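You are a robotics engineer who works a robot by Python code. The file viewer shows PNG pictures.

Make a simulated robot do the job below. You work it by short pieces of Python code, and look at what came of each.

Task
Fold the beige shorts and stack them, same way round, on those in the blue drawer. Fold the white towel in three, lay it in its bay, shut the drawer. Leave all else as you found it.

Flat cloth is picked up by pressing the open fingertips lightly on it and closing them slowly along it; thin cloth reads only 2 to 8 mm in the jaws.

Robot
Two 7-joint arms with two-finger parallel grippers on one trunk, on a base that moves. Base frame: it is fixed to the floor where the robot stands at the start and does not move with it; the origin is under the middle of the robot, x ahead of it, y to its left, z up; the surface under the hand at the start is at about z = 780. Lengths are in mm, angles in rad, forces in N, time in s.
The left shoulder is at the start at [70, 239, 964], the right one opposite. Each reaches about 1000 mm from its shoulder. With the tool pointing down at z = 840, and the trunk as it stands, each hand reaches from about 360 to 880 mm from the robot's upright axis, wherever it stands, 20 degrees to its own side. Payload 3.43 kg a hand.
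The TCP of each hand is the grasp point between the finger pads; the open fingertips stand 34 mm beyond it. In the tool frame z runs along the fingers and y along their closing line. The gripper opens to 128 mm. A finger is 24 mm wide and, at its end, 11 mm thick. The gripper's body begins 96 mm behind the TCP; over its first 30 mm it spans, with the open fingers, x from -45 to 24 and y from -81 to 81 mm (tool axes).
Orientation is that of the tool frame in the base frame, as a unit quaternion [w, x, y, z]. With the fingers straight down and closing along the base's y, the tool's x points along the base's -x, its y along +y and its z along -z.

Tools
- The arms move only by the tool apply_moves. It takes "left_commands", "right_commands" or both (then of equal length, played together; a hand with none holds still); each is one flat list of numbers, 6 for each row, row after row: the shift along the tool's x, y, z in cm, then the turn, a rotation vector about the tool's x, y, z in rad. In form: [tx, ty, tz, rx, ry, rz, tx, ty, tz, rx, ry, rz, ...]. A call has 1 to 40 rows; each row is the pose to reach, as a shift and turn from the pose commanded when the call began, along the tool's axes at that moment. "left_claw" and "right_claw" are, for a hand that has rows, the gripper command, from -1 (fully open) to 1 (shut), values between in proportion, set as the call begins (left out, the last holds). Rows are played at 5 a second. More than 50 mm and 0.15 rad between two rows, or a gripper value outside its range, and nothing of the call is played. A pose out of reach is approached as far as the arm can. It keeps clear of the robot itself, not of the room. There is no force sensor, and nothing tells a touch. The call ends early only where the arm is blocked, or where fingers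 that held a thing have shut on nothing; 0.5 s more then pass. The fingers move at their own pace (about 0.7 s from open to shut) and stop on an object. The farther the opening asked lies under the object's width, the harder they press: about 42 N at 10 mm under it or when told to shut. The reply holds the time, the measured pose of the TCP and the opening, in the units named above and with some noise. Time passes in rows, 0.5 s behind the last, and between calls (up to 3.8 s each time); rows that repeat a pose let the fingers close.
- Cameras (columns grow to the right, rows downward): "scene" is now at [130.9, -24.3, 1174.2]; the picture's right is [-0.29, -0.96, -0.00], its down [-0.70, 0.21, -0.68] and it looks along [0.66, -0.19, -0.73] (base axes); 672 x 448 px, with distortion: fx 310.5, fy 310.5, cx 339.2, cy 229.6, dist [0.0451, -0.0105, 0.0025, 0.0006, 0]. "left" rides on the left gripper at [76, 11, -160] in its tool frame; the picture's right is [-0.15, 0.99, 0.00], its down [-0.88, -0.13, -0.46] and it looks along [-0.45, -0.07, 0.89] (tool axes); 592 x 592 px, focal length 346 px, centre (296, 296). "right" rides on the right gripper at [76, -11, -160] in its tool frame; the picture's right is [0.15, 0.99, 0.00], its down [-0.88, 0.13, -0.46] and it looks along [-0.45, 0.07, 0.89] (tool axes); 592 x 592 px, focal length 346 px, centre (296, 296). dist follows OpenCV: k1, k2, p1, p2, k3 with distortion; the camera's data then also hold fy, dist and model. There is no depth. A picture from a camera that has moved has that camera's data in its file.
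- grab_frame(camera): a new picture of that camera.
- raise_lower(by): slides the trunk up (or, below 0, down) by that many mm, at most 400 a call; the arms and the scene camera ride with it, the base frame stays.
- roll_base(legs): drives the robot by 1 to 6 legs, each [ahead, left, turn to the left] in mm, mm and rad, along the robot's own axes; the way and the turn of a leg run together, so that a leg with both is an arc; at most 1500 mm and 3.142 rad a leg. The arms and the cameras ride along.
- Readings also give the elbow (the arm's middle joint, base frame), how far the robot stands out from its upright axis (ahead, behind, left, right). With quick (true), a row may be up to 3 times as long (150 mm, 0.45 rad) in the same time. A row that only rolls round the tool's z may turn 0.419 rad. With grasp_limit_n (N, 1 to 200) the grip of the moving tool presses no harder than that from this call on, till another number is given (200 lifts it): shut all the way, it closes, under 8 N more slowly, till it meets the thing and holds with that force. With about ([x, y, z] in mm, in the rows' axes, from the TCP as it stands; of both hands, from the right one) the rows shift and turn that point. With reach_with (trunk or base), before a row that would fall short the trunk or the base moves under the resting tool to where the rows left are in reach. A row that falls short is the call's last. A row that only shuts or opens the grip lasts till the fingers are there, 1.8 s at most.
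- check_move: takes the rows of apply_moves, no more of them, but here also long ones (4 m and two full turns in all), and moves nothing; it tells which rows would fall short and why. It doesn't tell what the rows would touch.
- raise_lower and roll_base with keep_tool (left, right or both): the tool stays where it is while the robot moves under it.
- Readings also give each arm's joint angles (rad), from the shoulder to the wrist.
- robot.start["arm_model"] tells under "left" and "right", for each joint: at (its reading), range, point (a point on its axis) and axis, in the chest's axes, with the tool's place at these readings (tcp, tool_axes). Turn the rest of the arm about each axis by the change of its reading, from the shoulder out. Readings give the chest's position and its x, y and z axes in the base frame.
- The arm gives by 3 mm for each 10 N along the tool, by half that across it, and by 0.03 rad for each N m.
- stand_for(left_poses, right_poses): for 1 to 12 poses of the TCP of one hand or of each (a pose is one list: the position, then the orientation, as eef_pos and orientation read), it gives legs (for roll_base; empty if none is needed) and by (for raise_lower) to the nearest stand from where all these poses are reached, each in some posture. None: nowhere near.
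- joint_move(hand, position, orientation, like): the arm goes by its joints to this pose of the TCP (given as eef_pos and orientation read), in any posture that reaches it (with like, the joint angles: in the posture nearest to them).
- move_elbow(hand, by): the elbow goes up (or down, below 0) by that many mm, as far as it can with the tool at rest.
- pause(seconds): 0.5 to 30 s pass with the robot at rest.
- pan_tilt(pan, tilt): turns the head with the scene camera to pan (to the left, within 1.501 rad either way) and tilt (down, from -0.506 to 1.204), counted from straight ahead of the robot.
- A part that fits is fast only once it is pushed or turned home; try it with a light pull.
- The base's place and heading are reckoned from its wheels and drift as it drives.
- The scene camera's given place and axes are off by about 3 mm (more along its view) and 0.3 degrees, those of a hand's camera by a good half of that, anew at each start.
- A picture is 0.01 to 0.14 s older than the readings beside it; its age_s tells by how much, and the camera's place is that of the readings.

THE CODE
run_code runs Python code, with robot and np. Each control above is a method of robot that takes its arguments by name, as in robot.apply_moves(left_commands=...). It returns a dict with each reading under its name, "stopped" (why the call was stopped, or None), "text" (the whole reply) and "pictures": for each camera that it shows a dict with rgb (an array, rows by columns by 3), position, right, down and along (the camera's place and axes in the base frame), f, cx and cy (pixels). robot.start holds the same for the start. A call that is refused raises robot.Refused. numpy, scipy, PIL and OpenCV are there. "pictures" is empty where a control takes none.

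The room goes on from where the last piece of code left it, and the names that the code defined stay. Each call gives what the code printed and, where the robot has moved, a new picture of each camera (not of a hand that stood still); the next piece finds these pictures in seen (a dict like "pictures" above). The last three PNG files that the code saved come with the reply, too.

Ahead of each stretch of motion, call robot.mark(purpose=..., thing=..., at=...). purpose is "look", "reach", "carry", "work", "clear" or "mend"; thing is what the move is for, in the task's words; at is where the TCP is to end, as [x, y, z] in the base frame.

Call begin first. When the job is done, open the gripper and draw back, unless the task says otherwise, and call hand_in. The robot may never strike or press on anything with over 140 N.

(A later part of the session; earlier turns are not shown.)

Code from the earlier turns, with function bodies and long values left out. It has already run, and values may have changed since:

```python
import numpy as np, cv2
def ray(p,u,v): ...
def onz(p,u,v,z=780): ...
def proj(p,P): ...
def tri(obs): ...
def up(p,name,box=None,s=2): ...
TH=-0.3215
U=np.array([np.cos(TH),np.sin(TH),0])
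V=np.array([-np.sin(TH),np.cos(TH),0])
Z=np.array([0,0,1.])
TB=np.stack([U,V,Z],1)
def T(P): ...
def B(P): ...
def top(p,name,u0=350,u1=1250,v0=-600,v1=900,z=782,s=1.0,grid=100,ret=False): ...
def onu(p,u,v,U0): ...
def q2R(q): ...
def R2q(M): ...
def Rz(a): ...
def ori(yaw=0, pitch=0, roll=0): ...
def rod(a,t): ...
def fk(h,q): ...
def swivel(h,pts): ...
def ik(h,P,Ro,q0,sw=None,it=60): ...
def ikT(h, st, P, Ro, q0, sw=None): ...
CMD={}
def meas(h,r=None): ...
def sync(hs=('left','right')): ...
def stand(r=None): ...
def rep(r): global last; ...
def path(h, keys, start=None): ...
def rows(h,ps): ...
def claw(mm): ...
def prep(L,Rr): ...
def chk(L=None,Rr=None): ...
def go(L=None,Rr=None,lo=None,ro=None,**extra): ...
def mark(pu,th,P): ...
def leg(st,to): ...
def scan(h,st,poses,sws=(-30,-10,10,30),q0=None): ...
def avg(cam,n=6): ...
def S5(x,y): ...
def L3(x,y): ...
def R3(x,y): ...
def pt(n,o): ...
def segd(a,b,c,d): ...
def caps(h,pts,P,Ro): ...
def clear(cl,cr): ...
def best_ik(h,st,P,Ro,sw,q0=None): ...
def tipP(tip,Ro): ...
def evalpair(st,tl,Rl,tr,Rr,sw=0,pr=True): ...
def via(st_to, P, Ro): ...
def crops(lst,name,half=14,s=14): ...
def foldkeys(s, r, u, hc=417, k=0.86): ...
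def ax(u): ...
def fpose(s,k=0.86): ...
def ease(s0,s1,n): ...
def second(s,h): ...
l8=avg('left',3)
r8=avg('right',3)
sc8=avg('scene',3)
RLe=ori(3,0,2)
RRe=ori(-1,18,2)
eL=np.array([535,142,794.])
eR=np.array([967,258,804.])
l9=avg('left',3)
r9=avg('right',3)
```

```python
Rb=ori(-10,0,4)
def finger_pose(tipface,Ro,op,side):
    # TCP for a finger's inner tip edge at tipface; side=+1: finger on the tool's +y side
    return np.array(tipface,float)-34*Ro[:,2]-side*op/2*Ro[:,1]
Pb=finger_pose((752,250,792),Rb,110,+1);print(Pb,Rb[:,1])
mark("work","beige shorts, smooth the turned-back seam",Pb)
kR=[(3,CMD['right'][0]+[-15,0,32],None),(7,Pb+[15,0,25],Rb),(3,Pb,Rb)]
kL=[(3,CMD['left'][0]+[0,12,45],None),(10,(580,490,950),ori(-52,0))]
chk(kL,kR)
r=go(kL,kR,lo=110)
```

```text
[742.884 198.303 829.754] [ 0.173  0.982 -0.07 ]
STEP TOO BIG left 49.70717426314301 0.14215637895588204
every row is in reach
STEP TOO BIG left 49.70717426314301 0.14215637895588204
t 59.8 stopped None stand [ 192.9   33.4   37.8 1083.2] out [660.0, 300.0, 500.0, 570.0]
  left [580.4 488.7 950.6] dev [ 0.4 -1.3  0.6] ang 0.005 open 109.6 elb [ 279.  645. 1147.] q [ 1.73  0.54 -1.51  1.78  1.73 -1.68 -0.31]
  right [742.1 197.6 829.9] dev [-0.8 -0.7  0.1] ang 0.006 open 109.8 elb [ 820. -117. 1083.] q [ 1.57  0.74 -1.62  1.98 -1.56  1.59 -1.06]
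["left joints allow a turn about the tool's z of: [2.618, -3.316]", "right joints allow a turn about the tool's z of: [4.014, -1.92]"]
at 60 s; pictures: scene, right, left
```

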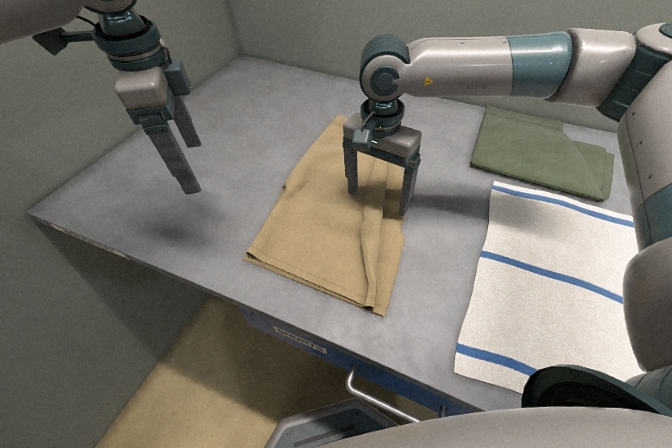

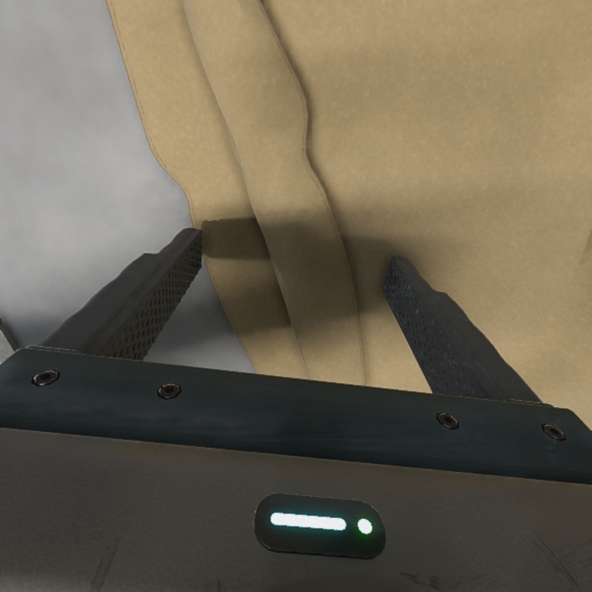

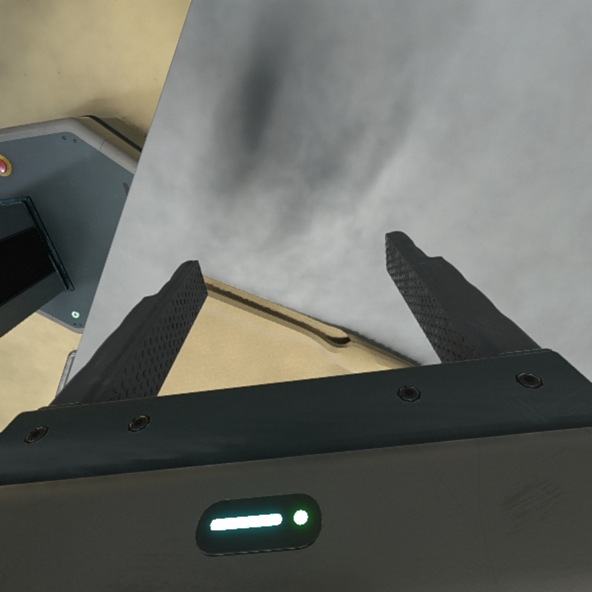

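```python
k=[(2,finger_pose((745,232,789.5),Rb,110,1),Rb),(6,finger_pose((727,150,789.5),Rb,110,1),Rb),(2,finger_pose((722,120,792),Rb,110,1),Rb),(4,finger_pose((712,105,860),Rb,110,1),Rb)]
mark("work","beige shorts, smooth the turned-back seam",k[-1][1])
r=go(Rr=k)
```

```text
t 63.1 stopped None stand [ 192.9   33.4   37.8 1082.9] out [660.0, 300.0, 500.0, 670.0]
  left [580.9 488.1 950.3] dev [ 0.9 -1.9  0.3] ang 0.006 open 109.6 elb [ 281.  645. 1146.] q [ 1.73  0.54 -1.51  1.77  1.73 -1.68 -0.32]
  right [702.   52.1 897.4] dev [-0.9 -1.2 -0.4] ang 0.006 open 109.8 elb [ 795. -258. 1117.] q [ 1.71  1.07 -1.57  2.35 -1.4   1.67 -1.01]
["right joints allow a turn about the tool's z of: [4.014, -1.92]"]
at 63 s; pictures: scene, right
```

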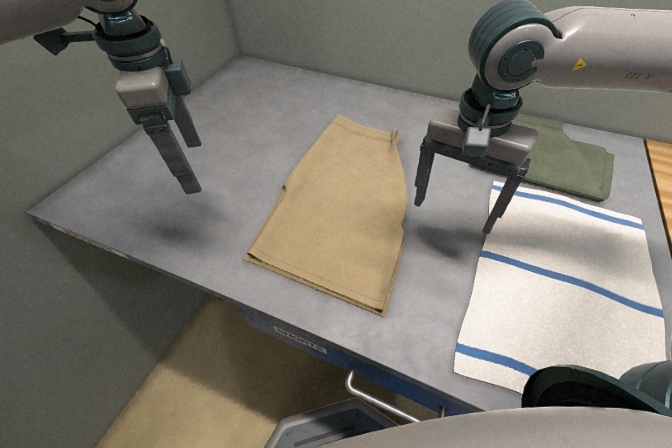

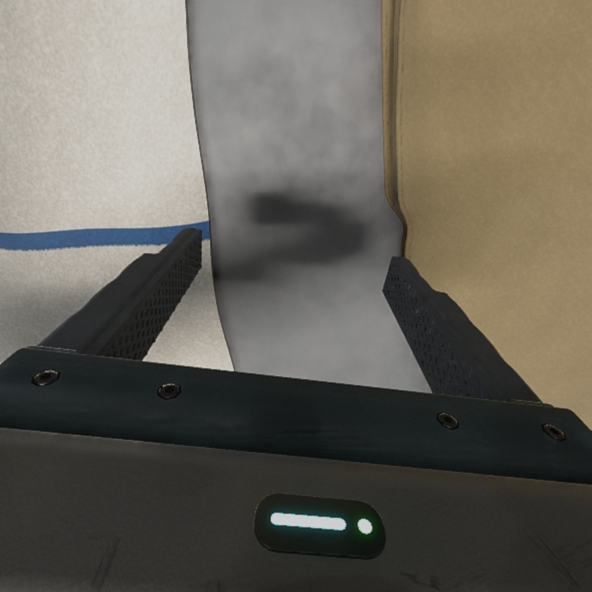

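```python
sc9=avg('scene',8);l10=avg('left',3)
top(sc9,'a.png',420,1100,0,520,z=787,s=1.8,grid=50)
up(sc9,'b.png',(320,100,420,175),12)
up(l10,'c.png',(0,100,200,400),4)
```

```text
at 63 s; pictures: a.png, b.png, c.png
```

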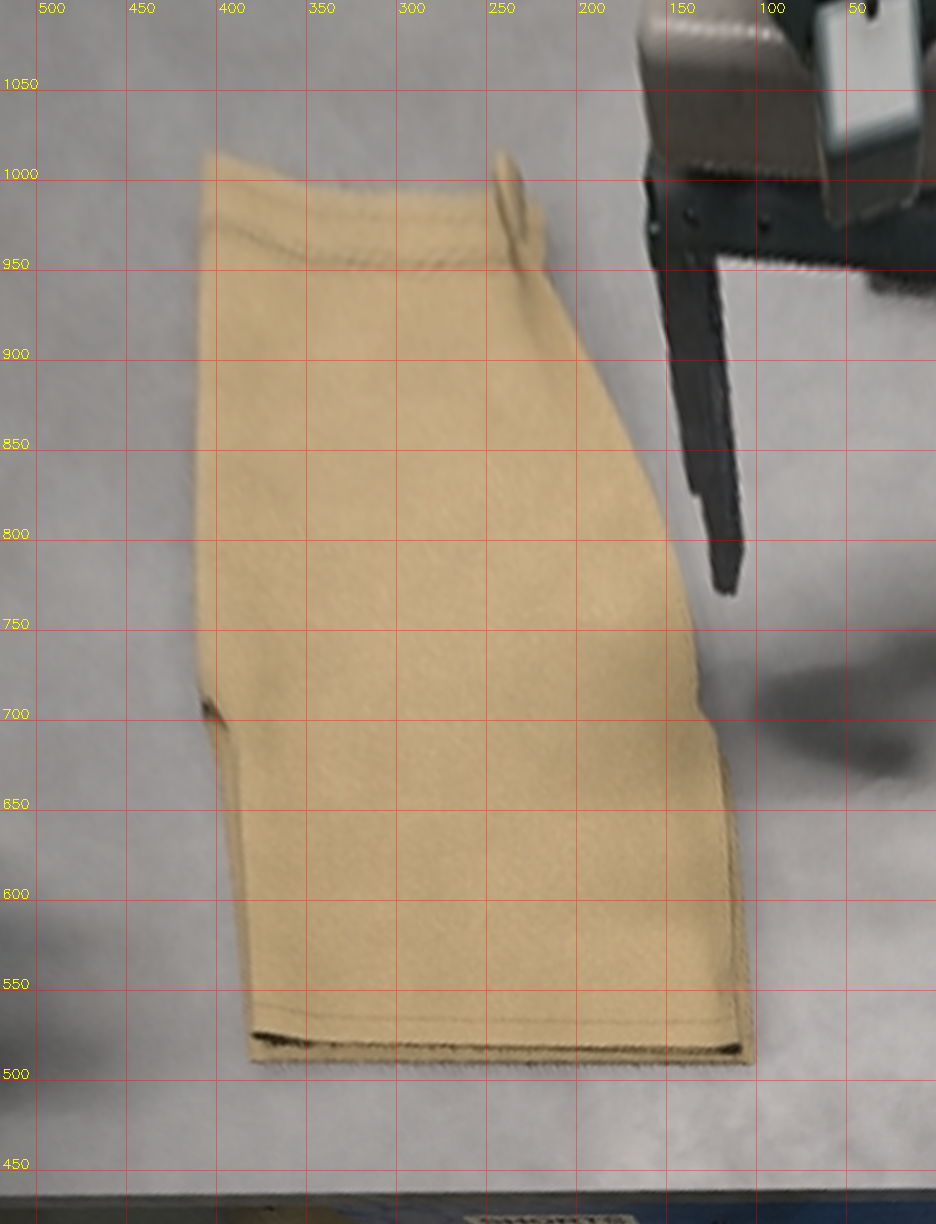

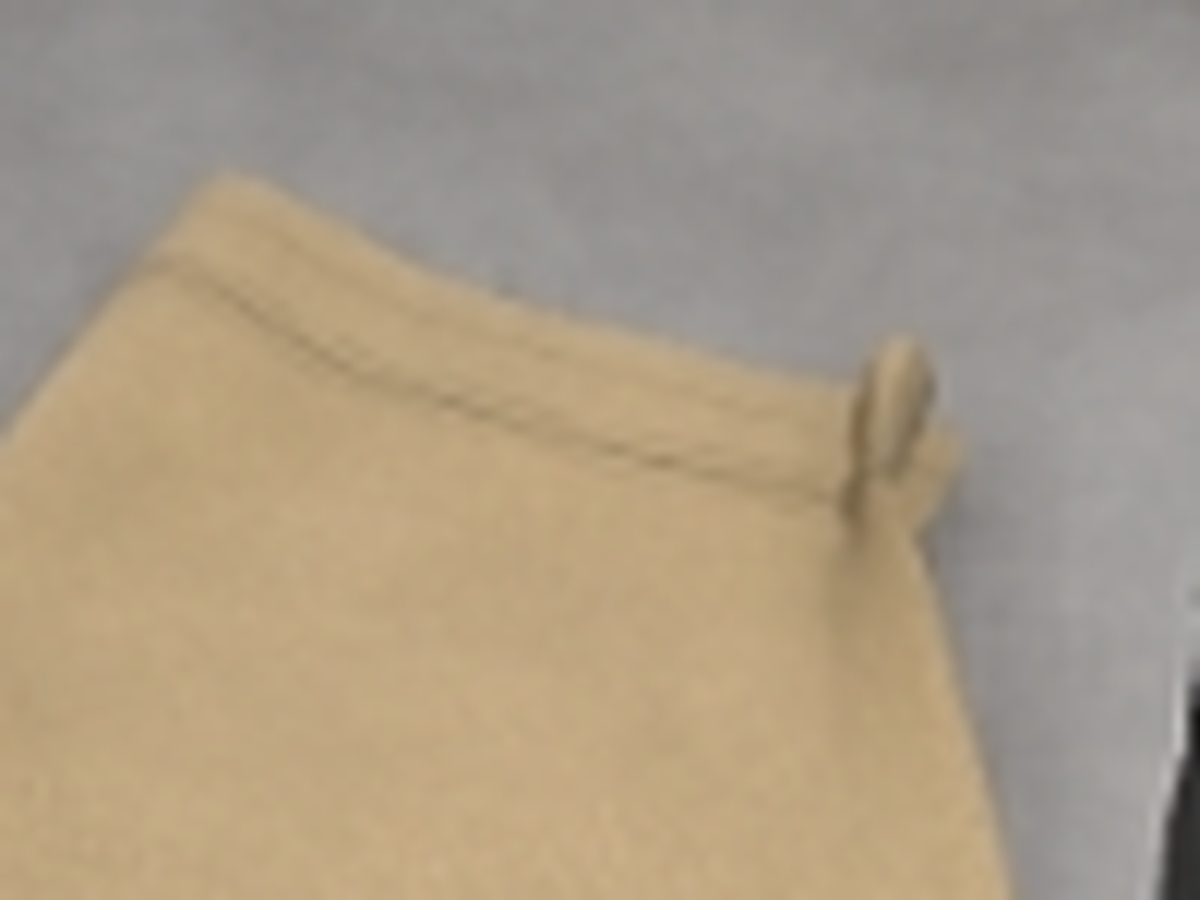

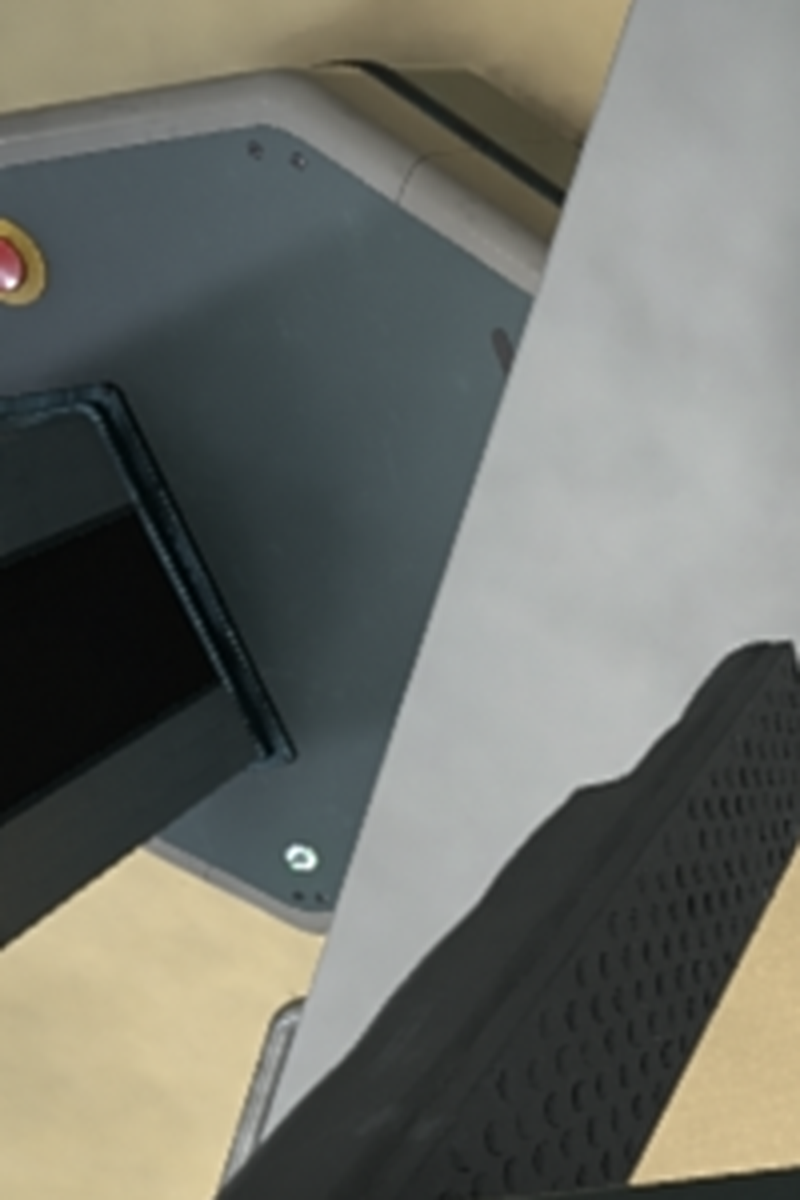

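```python
def inrobot(P,st): return Rz(-np.radians(st[2]))@(np.array(P)-[st[0],st[1],0])
for z in (150,200,250,300,350): print(z,[inrobot(T(onz(l10,*uv,z)),stand()).round() for uv in [(27,197),(73,290),(25,205),(65,288)]])
Rb2=ori(-3,10,4)
f=lambda u,v,z: finger_pose((u,v,z),Rb2,110,1)
k=[(9,f(955,268,840),Rb2),(4,f(970,268,800.5),Rb2),(5,f(970,225,800),Rb2),(2,f(968,203,800),Rb2),(4,f(945,190,865),Rb2)]
mark("work","beige shorts, smooth the waistband corner",k[-2][1])
chk(Rr=k)
r=go(Rr=k)
```

```text
150 [array([-153.,  110.,  150.]), array([-151., -175.,  150.]), array([-169.,   91.,  150.]), array([-173., -165.,  150.])]
200 [array([-114.,  115.,  200.]), array([-112., -155.,  200.]), array([-130.,   96.,  200.]), array([-133., -146.,  200.])]
250 [array([-75., 119., 250.]), array([ -73., -136.,  250.]), array([-90., 102., 250.]), array([ -93., -127.,  250.])]
300 [array([-36., 124., 300.]), array([ -35., -116.,  300.]), array([-50., 107., 300.]), array([ -53., -108.,  300.])]
350 [array([  3., 128., 350.]), array([  4., -97., 350.]), array([-10., 113., 350.]), array([-13., -89., 350.])]
every row is in reach
t 68.4 stopped None stand [ 192.9   33.4   37.8 1081.8] out [710.0, 300.0, 500.0, 620.0]
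  left [581.  488.1 950.2] dev [ 1.  -1.9  0.2] ang 0.006 open 109.6 elb [ 281.  645. 1146.] q [ 1.73  0.54 -1.51  1.77  1.73 -1.68 -0.31]
  right [935.6 136.8 902.3] dev [-0.1 -1.2  0.1] ang 0.005 open 109.8 elb [ 814. -176. 1119.] q [ 1.7   0.87 -1.61  1.65 -1.67  1.67 -1.66]
["right joints allow a turn about the tool's z of: [4.712, -1.222]"]
at 68 s; pictures: scene, right
```

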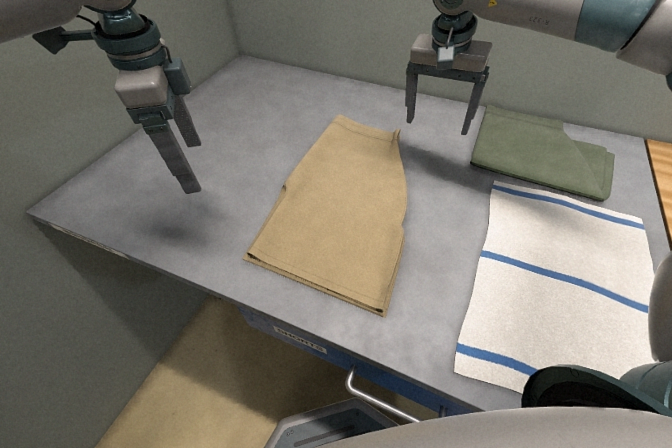

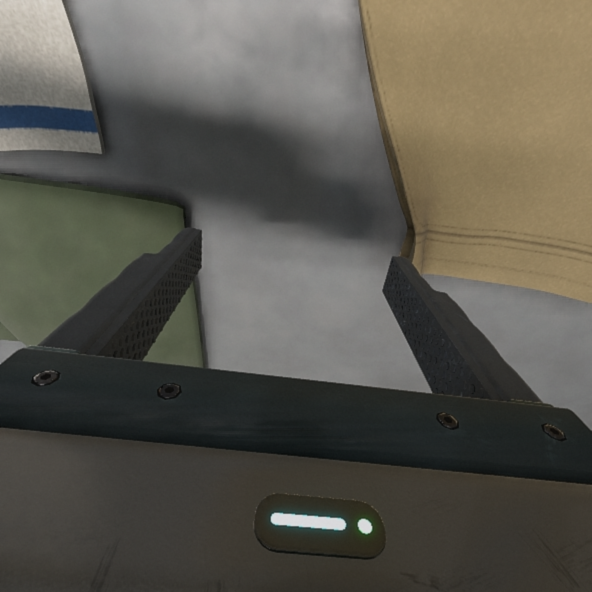

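```python
sc10=avg('scene',8);r10=avg('right',4)
up(sc10,'a.png',(320,100,420,175),12)
up(r10,'b.png',(360,180,500,310),8)
top(sc10,'c.png',420,1100,0,520,z=787,s=1.5,grid=50)
```

```text
at 68 s; pictures: a.png, b.png, c.png
```

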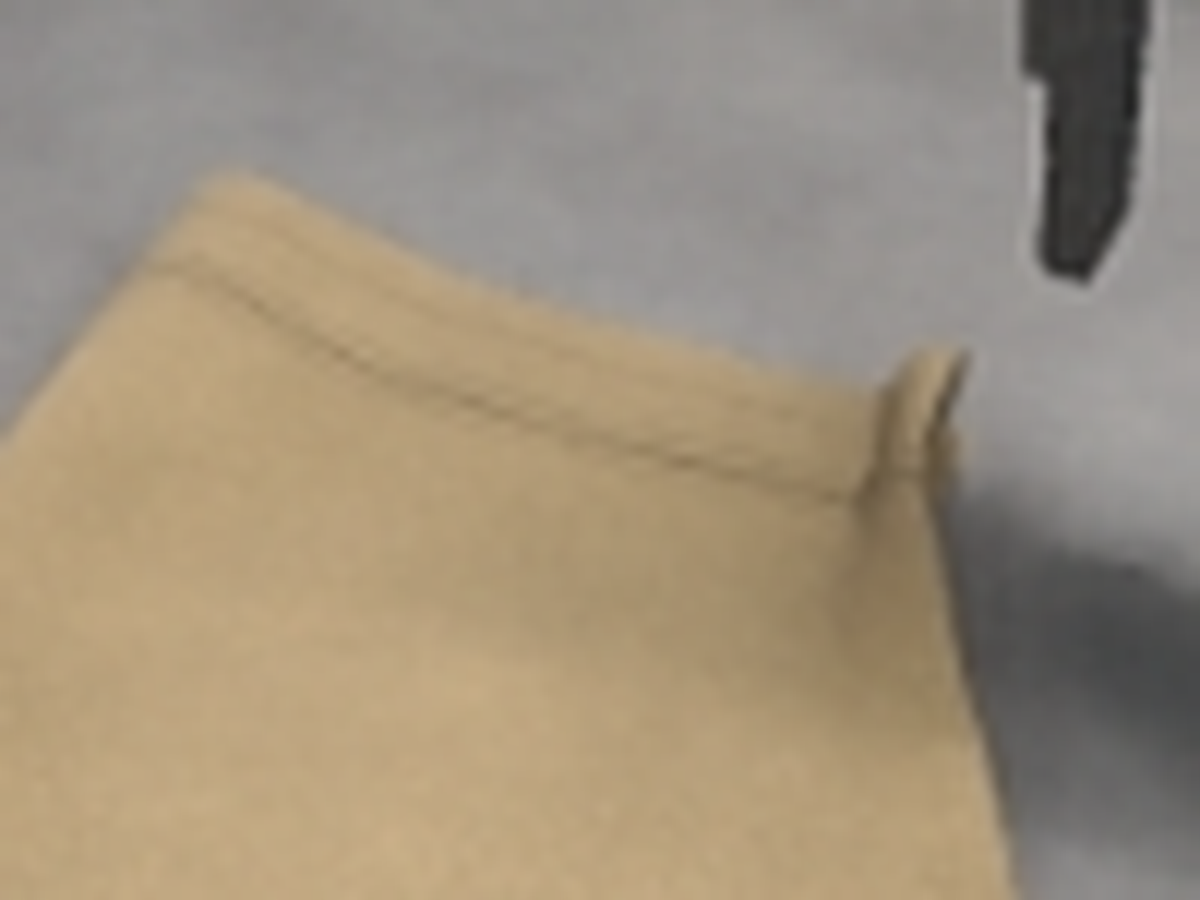

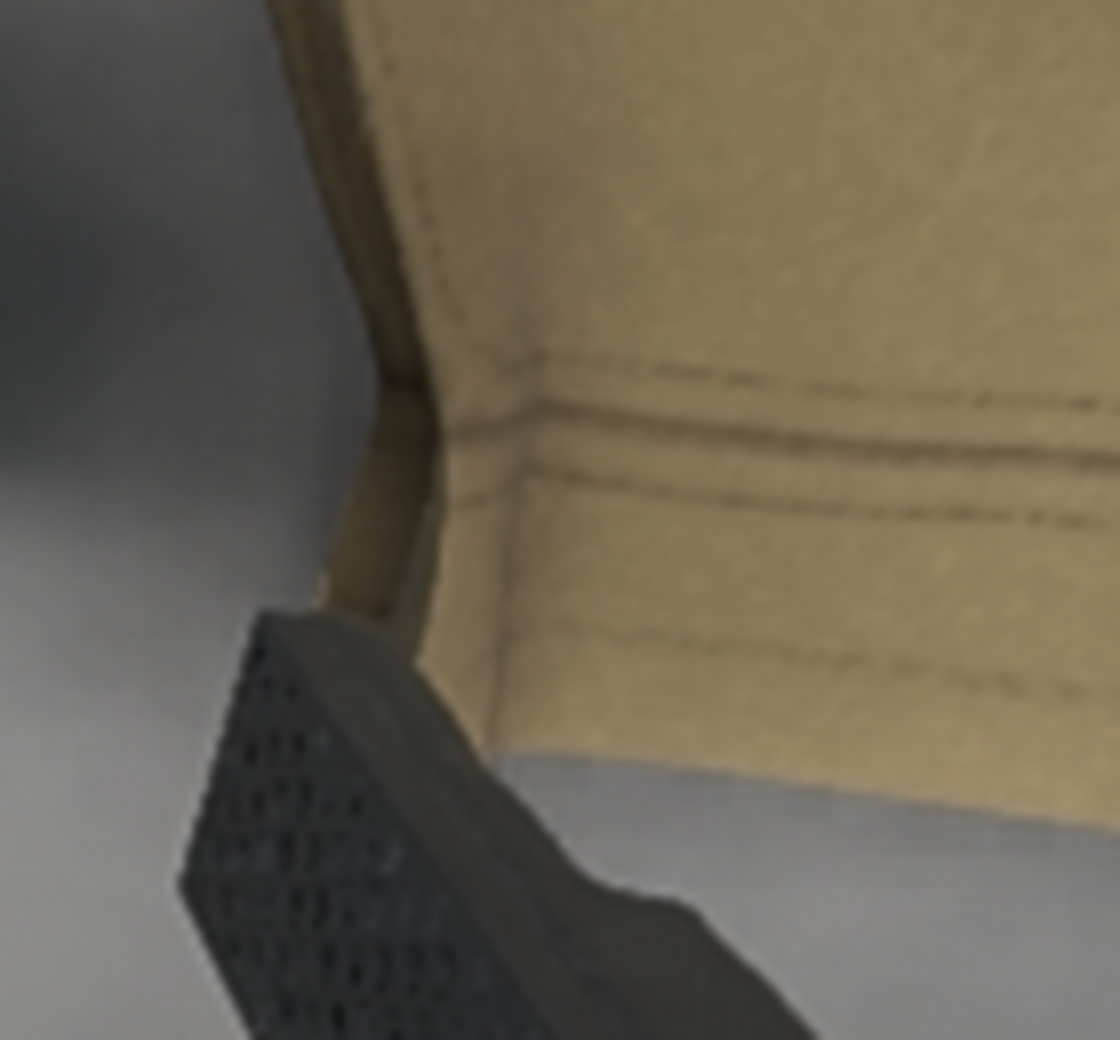

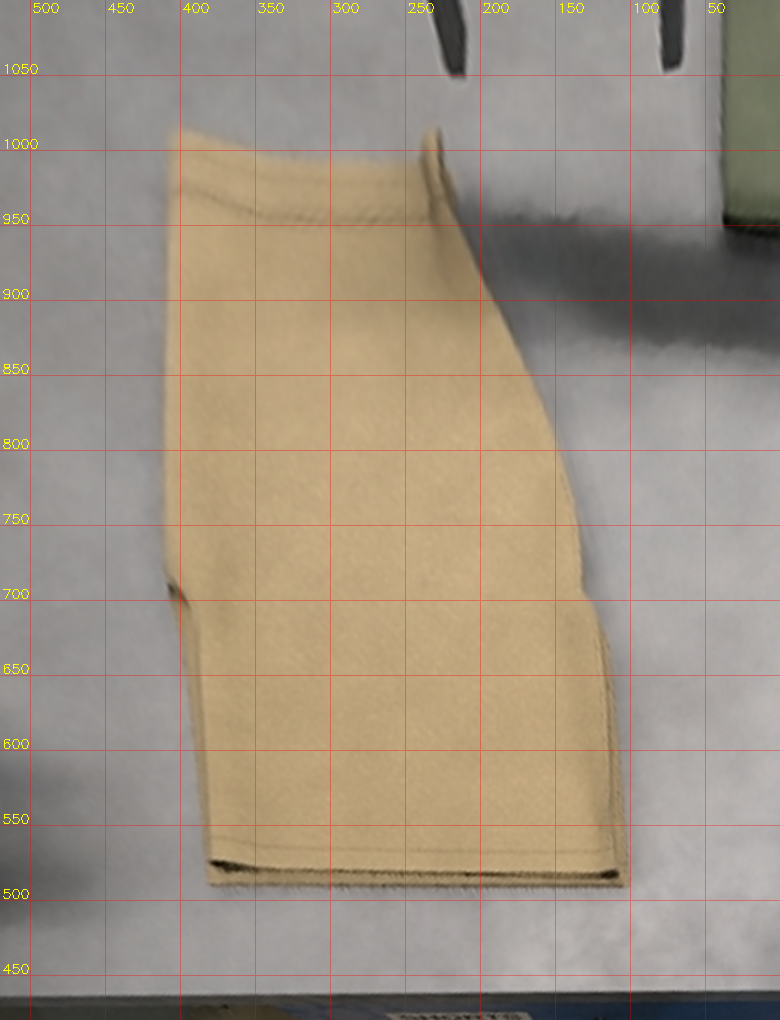

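```python
ST2=(-440,230,0)
Rh=ori(-90,0,-22)
PR,RR=via(ST2,(345,40,900),Rh);print(PR)
evalpair((-440,230,0,1083),(150,350,916),ori(-90),(415,40,668),Rh);evalpair((-440,230,0,1083),(150,350,916),ori(-90),(35,40,668),Rh)
mark("reach","blue drawer handle",(404,40,700))
kR=[(11,PR,RR)];chk(Rr=kR)
r=go(Rr=kR,ro=30)
lg=leg(stand(),ST2);print(lg)
r=robot.roll_base(legs=[lg]);last=r;sync();rep(r)
r=robot.pan_tilt(pan=-0.12,tilt=0.72);last=r
```

```text
[929.741 364.207 900.   ]
(-440, 230, 0, 1083) L e0 m0.34 q[ 1.7  0.5 -1.5  1.8  1.7 -1.7 -0.3] R e0 m0.77 q[ 1.3  0.4 -1.6  1.  -2.   1.1 -0.8] wall 127 clr 236
(-440, 230, 0, 1083) L e0 m0.34 q[ 1.7  0.5 -1.5  1.8  1.7 -1.7 -0.3] R e0 m0.11 q[ 1.2  0.8 -1.7  2.4 -2.4  1.5  0.1] wall 127 clr 253
every row is in reach
t 71.0 stopped None stand [ 192.9   33.4   37.8 1083. ] out [830.0, 300.0, 500.0, 500.0]
  left [580.6 488.6 950.2] dev [ 0.6 -1.4  0.2] ang 0.005 open 109.6 elb [ 280.  644. 1147.] q [ 1.73  0.54 -1.51  1.78  1.73 -1.68 -0.31]
  right [929.8 363.4 900.4] dev [ 0.1 -0.8  0.4] ang 0.006 open 29.7 elb [ 810.  -28. 1099.] q [ 1.61  0.52 -1.52  1.4  -1.85  1.39 -0.68]
["right joints allow a turn about the tool's z of: [4.189, -2.269]"]
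[-545.0, 398.2, -0.6595]
t 75.0 stopped None stand [-448.4  230.4   -2.3 1083. ] out [830.0, 300.0, 500.0, 500.0]
  left [150.4 331.2 950.5] dev [0. 0. 0.] ang 0.000 open 109.6 elb [  21.  645. 1147.] q [ 1.73  0.54 -1.51  1.78  1.73 -1.68 -0.31]
  right [337.1  10.9 901. ] dev [0. 0. 0.] ang 0.000 open 29.7 elb [  -6. -213. 1099.] q [ 1.61  0.52 -1.52  1.4  -1.85  1.39 -0.68]
at 76 s; pictures: scene, right, left
```

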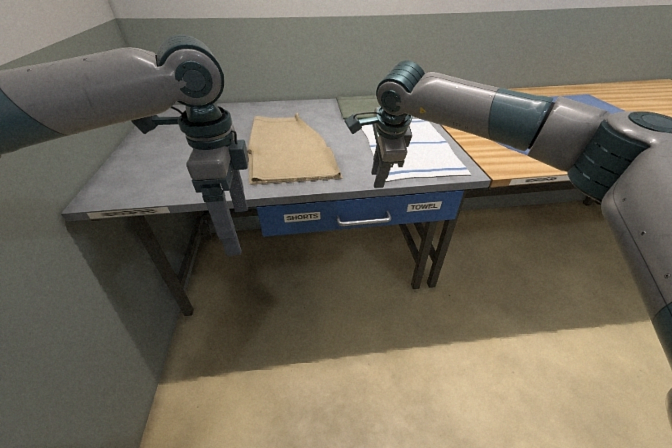

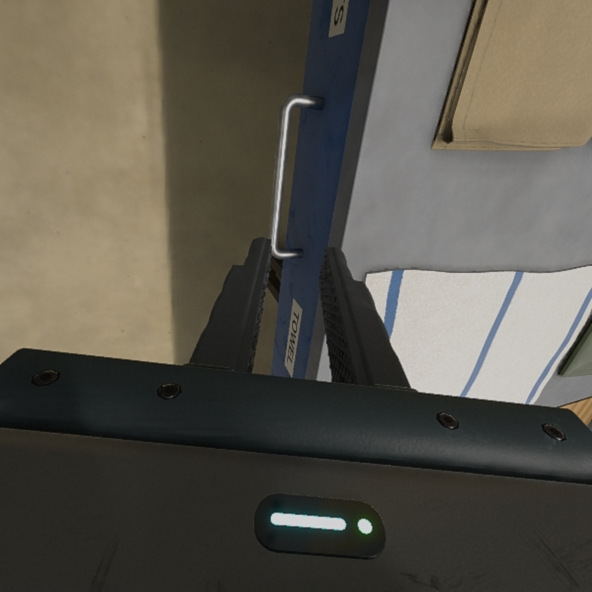

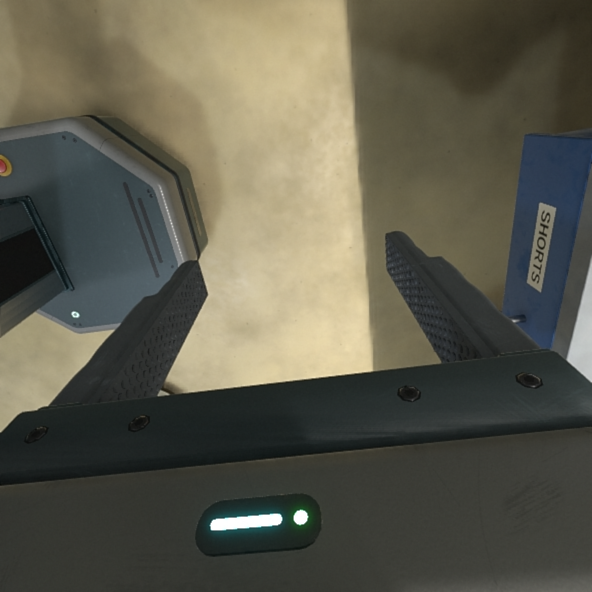

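```python
r11=avg('right',3);sc11=avg('scene',3)
for uv in [(286,120),(281,175),(275,240)]: print('bar',T(onz(r11,*uv,683)))
def edge_pts(p,seg,z,n=9,w=5):
    # refine an intensity edge near a pixel segment; return table points
    g=cv2.GaussianBlur(np.array(p['rgb'],np.float32),(0,0),0.8);a,b=np.array(seg[0],float),np.array(seg[1],float)
    d=(b-a)/np.linalg.norm(b-a);nn=np.array([-d[1],d[0]]);o=[]
    for t in np.linspace(0,1,n):
        c=a+(b-a)*t;ss=np.arange(-w,w+.01,.25);xy=(c+ss[:,None]*nn).astype(np.float32)
        v=cv2.remap(g,xy[:,0][None],xy[:,1][None],cv2.INTER_LINEAR)[0]
        gr=np.linalg.norm(v[4:]-v[:-4],axis=1);i=gr.argmax()+2;o.append(T(onz(p,*xy[i],z)))
    return np.array(o)
E=edge_pts(r11,((388,8),(342,240)),780);print(E,np.polyfit(E[:,1],E[:,0],1))
E=edge_pts(sc11,((70,213),(485,182)),780,w=3);print(E,np.polyfit(E[:,1],E[:,0],1))
print(T(onz(r11,320,103,683)),T(onz(r11,301,254,683)))
print('shorts corner',T(onz(r11,432,149,782)),'towel',T(onz(r11,366,273,782)))
```

```text
bar [404.619  81.762 683.   ]
bar [404.239  29.274 683.   ]
bar [403.604 -43.168 683.   ]
[[436.79  160.217 780.   ]
 [436.197 143.66  780.   ]
 [436.436 126.045 780.   ]
 [435.791 107.244 780.   ]
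 [435.334  87.145 780.   ]
 [435.326  65.566 780.   ]
 [434.569  42.445 780.   ]
 [434.271  17.479 780.   ]
 [433.949  -9.508 780.   ]] [  0.017 434.022]
[[ 455.715  809.152  780.   ]
 [ 453.488  685.006  780.   ]
 [ 450.004  554.321  780.   ]
 [ 446.295  417.224  780.   ]
 [ 443.507  273.791  780.   ]
 [ 439.106  124.287  780.   ]
 [ 442.017  -31.979  780.   ]
 [ 431.713 -189.765  780.   ]
 [ 426.273 -351.824  780.   ]] [  0.024 437.099]
[439.325 100.405 683.   ] [438.794 -61.974 683.   ]
shorts corner [507.246  73.913 782.   ] towel [466.49  -44.057 782.   ]
at 76 s; pictures: none, as the robot has not moved
```

```python
O=np.zeros(3)
def T(P): return (np.array(P,float)-O)@TB
def B(P): return np.array(P,float)@TB.T+O
def reanchor(slope,old,new):
    # slope: du/dv of the table edge in the present frame; old->new: a landmark (u,v)
    global TH,TB,O,U,V
    keep={h:(B(CMD[h][0]),TB@CMD[h][1]) for h in CMD}
    Pb=B([old[0],old[1],0]);TH=TH-np.arctan(slope)
    U=np.array([np.cos(TH),np.sin(TH),0]);V=np.array([-np.sin(TH),np.cos(TH),0]);TB=np.stack([U,V,Z],1)
    O=Pb-np.array([new[0],new[1],0])@TB.T
    for h in keep: CMD[h]=(T(keep[h][0]),TB.T@keep[h][1])
reanchor(0.019,(434.4,19.2),(440,38.5))
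for uv in [(286,120),(281,175),(275,240)]: print('bar',T(onz(r11,*uv,683)))
print(stand())
bar=np.array([409.5,38,683.]);Pg=bar-18*Rh[:,2]
mark("reach","blue drawer handle",Pg)
r=go(Rr=[(8,Pg-48*Rh[:,2],Rh)])
p=robot.grab_frame(camera='right')['pictures']['right']
up(p,'a.png',(240,60,420,380),3)
```

```text
bar [409.036 100.485 683.   ]
bar [409.653  47.999 683.   ]
bar [410.394 -24.442 683.   ]
(np.float64(-446.73231083582664), np.float64(232.8796373651275), np.float64(-1.1746944489020552), 1083.0)
t 78.2 stopped None stand [-446.7  232.9   -1.2 1083. ] out [870.0, 300.0, 500.0, 450.0]
  left [150.7 345.1 950.2] dev [ 0.5  0.1 -0.3] ang 0.000 open 109.6 elb [  15.  656. 1147.] q [ 1.73  0.54 -1.51  1.78  1.73 -1.68 -0.31]
  right [385.   37.7 743.7] dev [ 0.2 -0.3 -0.5] ang 0.007 open 29.7 elb [  19. -156. 1014.] q [ 1.4   0.41 -1.57  1.14 -1.96  1.15 -0.78]
["right joints allow a turn about the tool's z of: [4.189, -2.269]"]
at 78 s; pictures: scene, right, a.png
```

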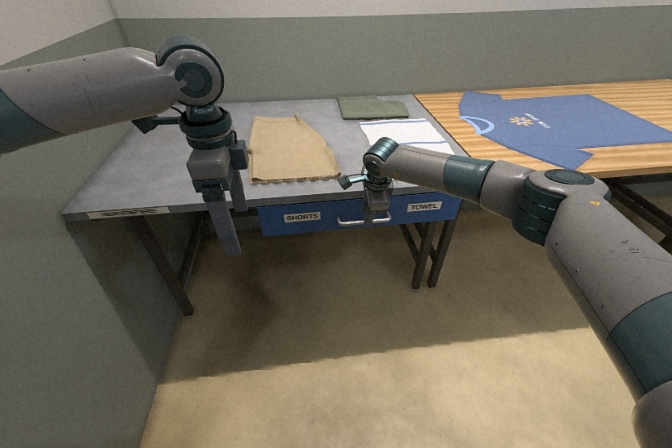

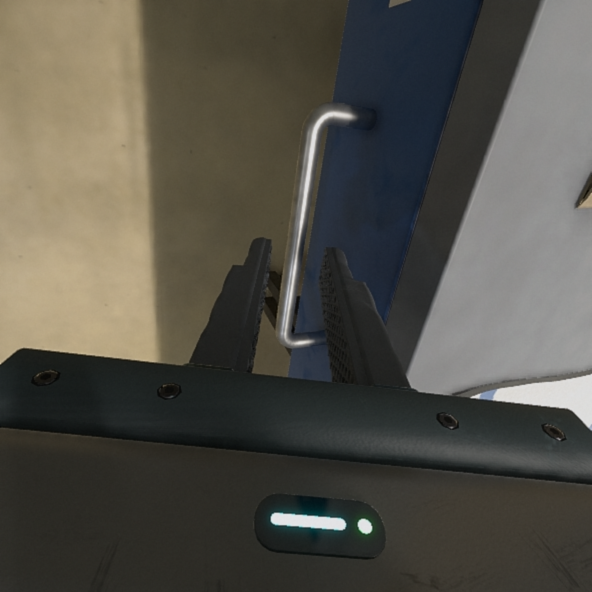

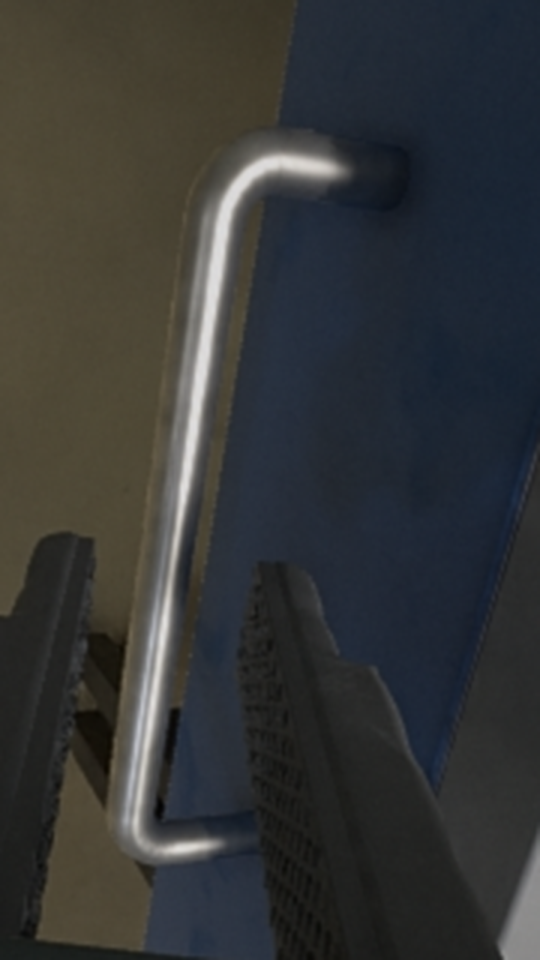

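```python
for uv in [(312,145),(301,215),(287,315)]: print('bar',T(onz(p,*uv,683)))
Pg=Pg+[0,0,1]
r=go(Rr=[(5,Pg,Rh)])
r=go(Rr=[(1,Pg,Rh)],ro=0,grasp_limit_n=20)
mark("work","blue drawer",Pg-[315,0,0])
r=go(Rr=[(15,Pg-[315,0,0],Rh)])
```

```text
bar [409.981 100.73  683.   ]
bar [409.62   58.291 683.   ]
bar [410.376 -18.035 683.   ]
t 79.7 stopped None stand [-446.7  232.9   -1.2 1083. ] out [890.0, 300.0, 500.0, 430.0]
  left [150.6 345.2 950.2] dev [ 0.4  0.1 -0.3] ang 0.000 open 109.6 elb [  15.  656. 1147.] q [ 1.73  0.54 -1.51  1.78  1.73 -1.68 -0.31]
  right [403.1  38.1 700.5] dev [ 0.3  0.1 -0.2] ang 0.006 open 29.7 elb [  24. -128.  990.] q [ 1.34  0.34 -1.58  0.97 -1.96  1.08 -0.86]
["right joints allow a turn about the tool's z of: [4.189, -2.094]"]
t 81.4 stopped None stand [-446.7  232.9   -1.2 1083. ] out [880.0, 300.0, 500.0, 420.0]
  left [150.5 345.3 950.2] dev [ 0.3  0.2 -0.3] ang 0.000 open 109.6 elb [  15.  656. 1147.] q [ 1.73  0.54 -1.51  1.78  1.73 -1.68 -0.31]
  right [403.4  38.1 700.2] dev [ 0.7  0.1 -0.5] ang 0.006 open 11.9 elb [  23. -127.  990.] q [ 1.34  0.34 -1.58  0.97 -1.95  1.08 -0.87]
["right joints allow a turn about the tool's z of: [4.189, -2.094]"]
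t 85.0 stopped None stand [-446.7  232.9   -1.2 1083. ] out [660.0, 300.0, 500.0, 590.0]
  left [150.8 345.  949.8] dev [ 0.7 -0.1 -0.7] ang 0.000 open 109.6 elb [  15.  655. 1146.] q [ 1.73  0.54 -1.51  1.78  1.73 -1.68 -0.31]
  right [ 87.8  38.4 700.4] dev [ 0.   0.4 -0.3] ang 0.006 open 11.9 elb [ -72. -288.  977.] q [ 1.25  0.77 -1.69  2.21 -2.35  1.41 -0.06]
["right joints allow a turn about the tool's z of: [3.84, -3.491]"]
at 85 s; pictures: scene, right
```

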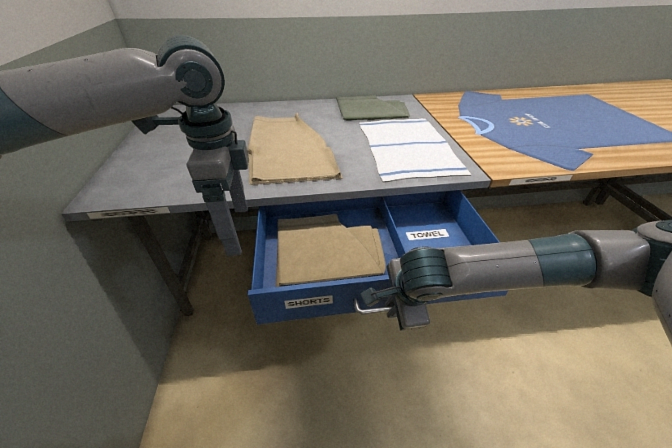

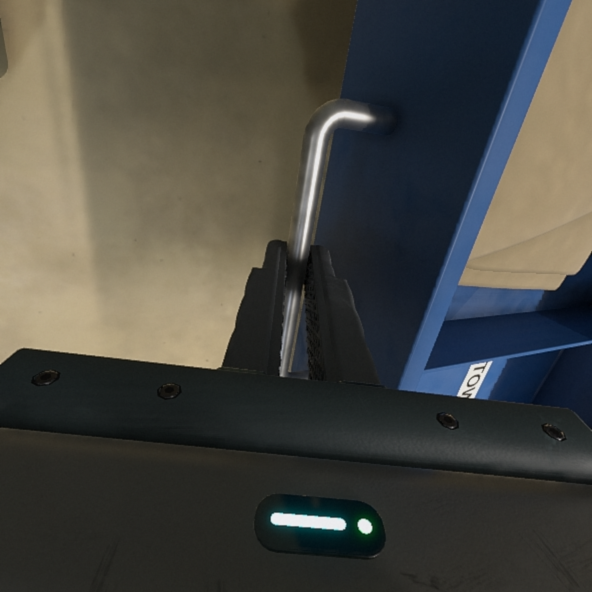

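```python
sc12=avg('scene',8);l12=avg('left',4)
up(sc12,'a.png',(240,180,520,330),6)
top(sc12,'b.png',100,650,-350,450,z=678,s=1.8,grid=50)
up(l12,'c.png',(292,60,592,400),4)
```

```text
at 85 s; pictures: a.png, b.png, c.png
```

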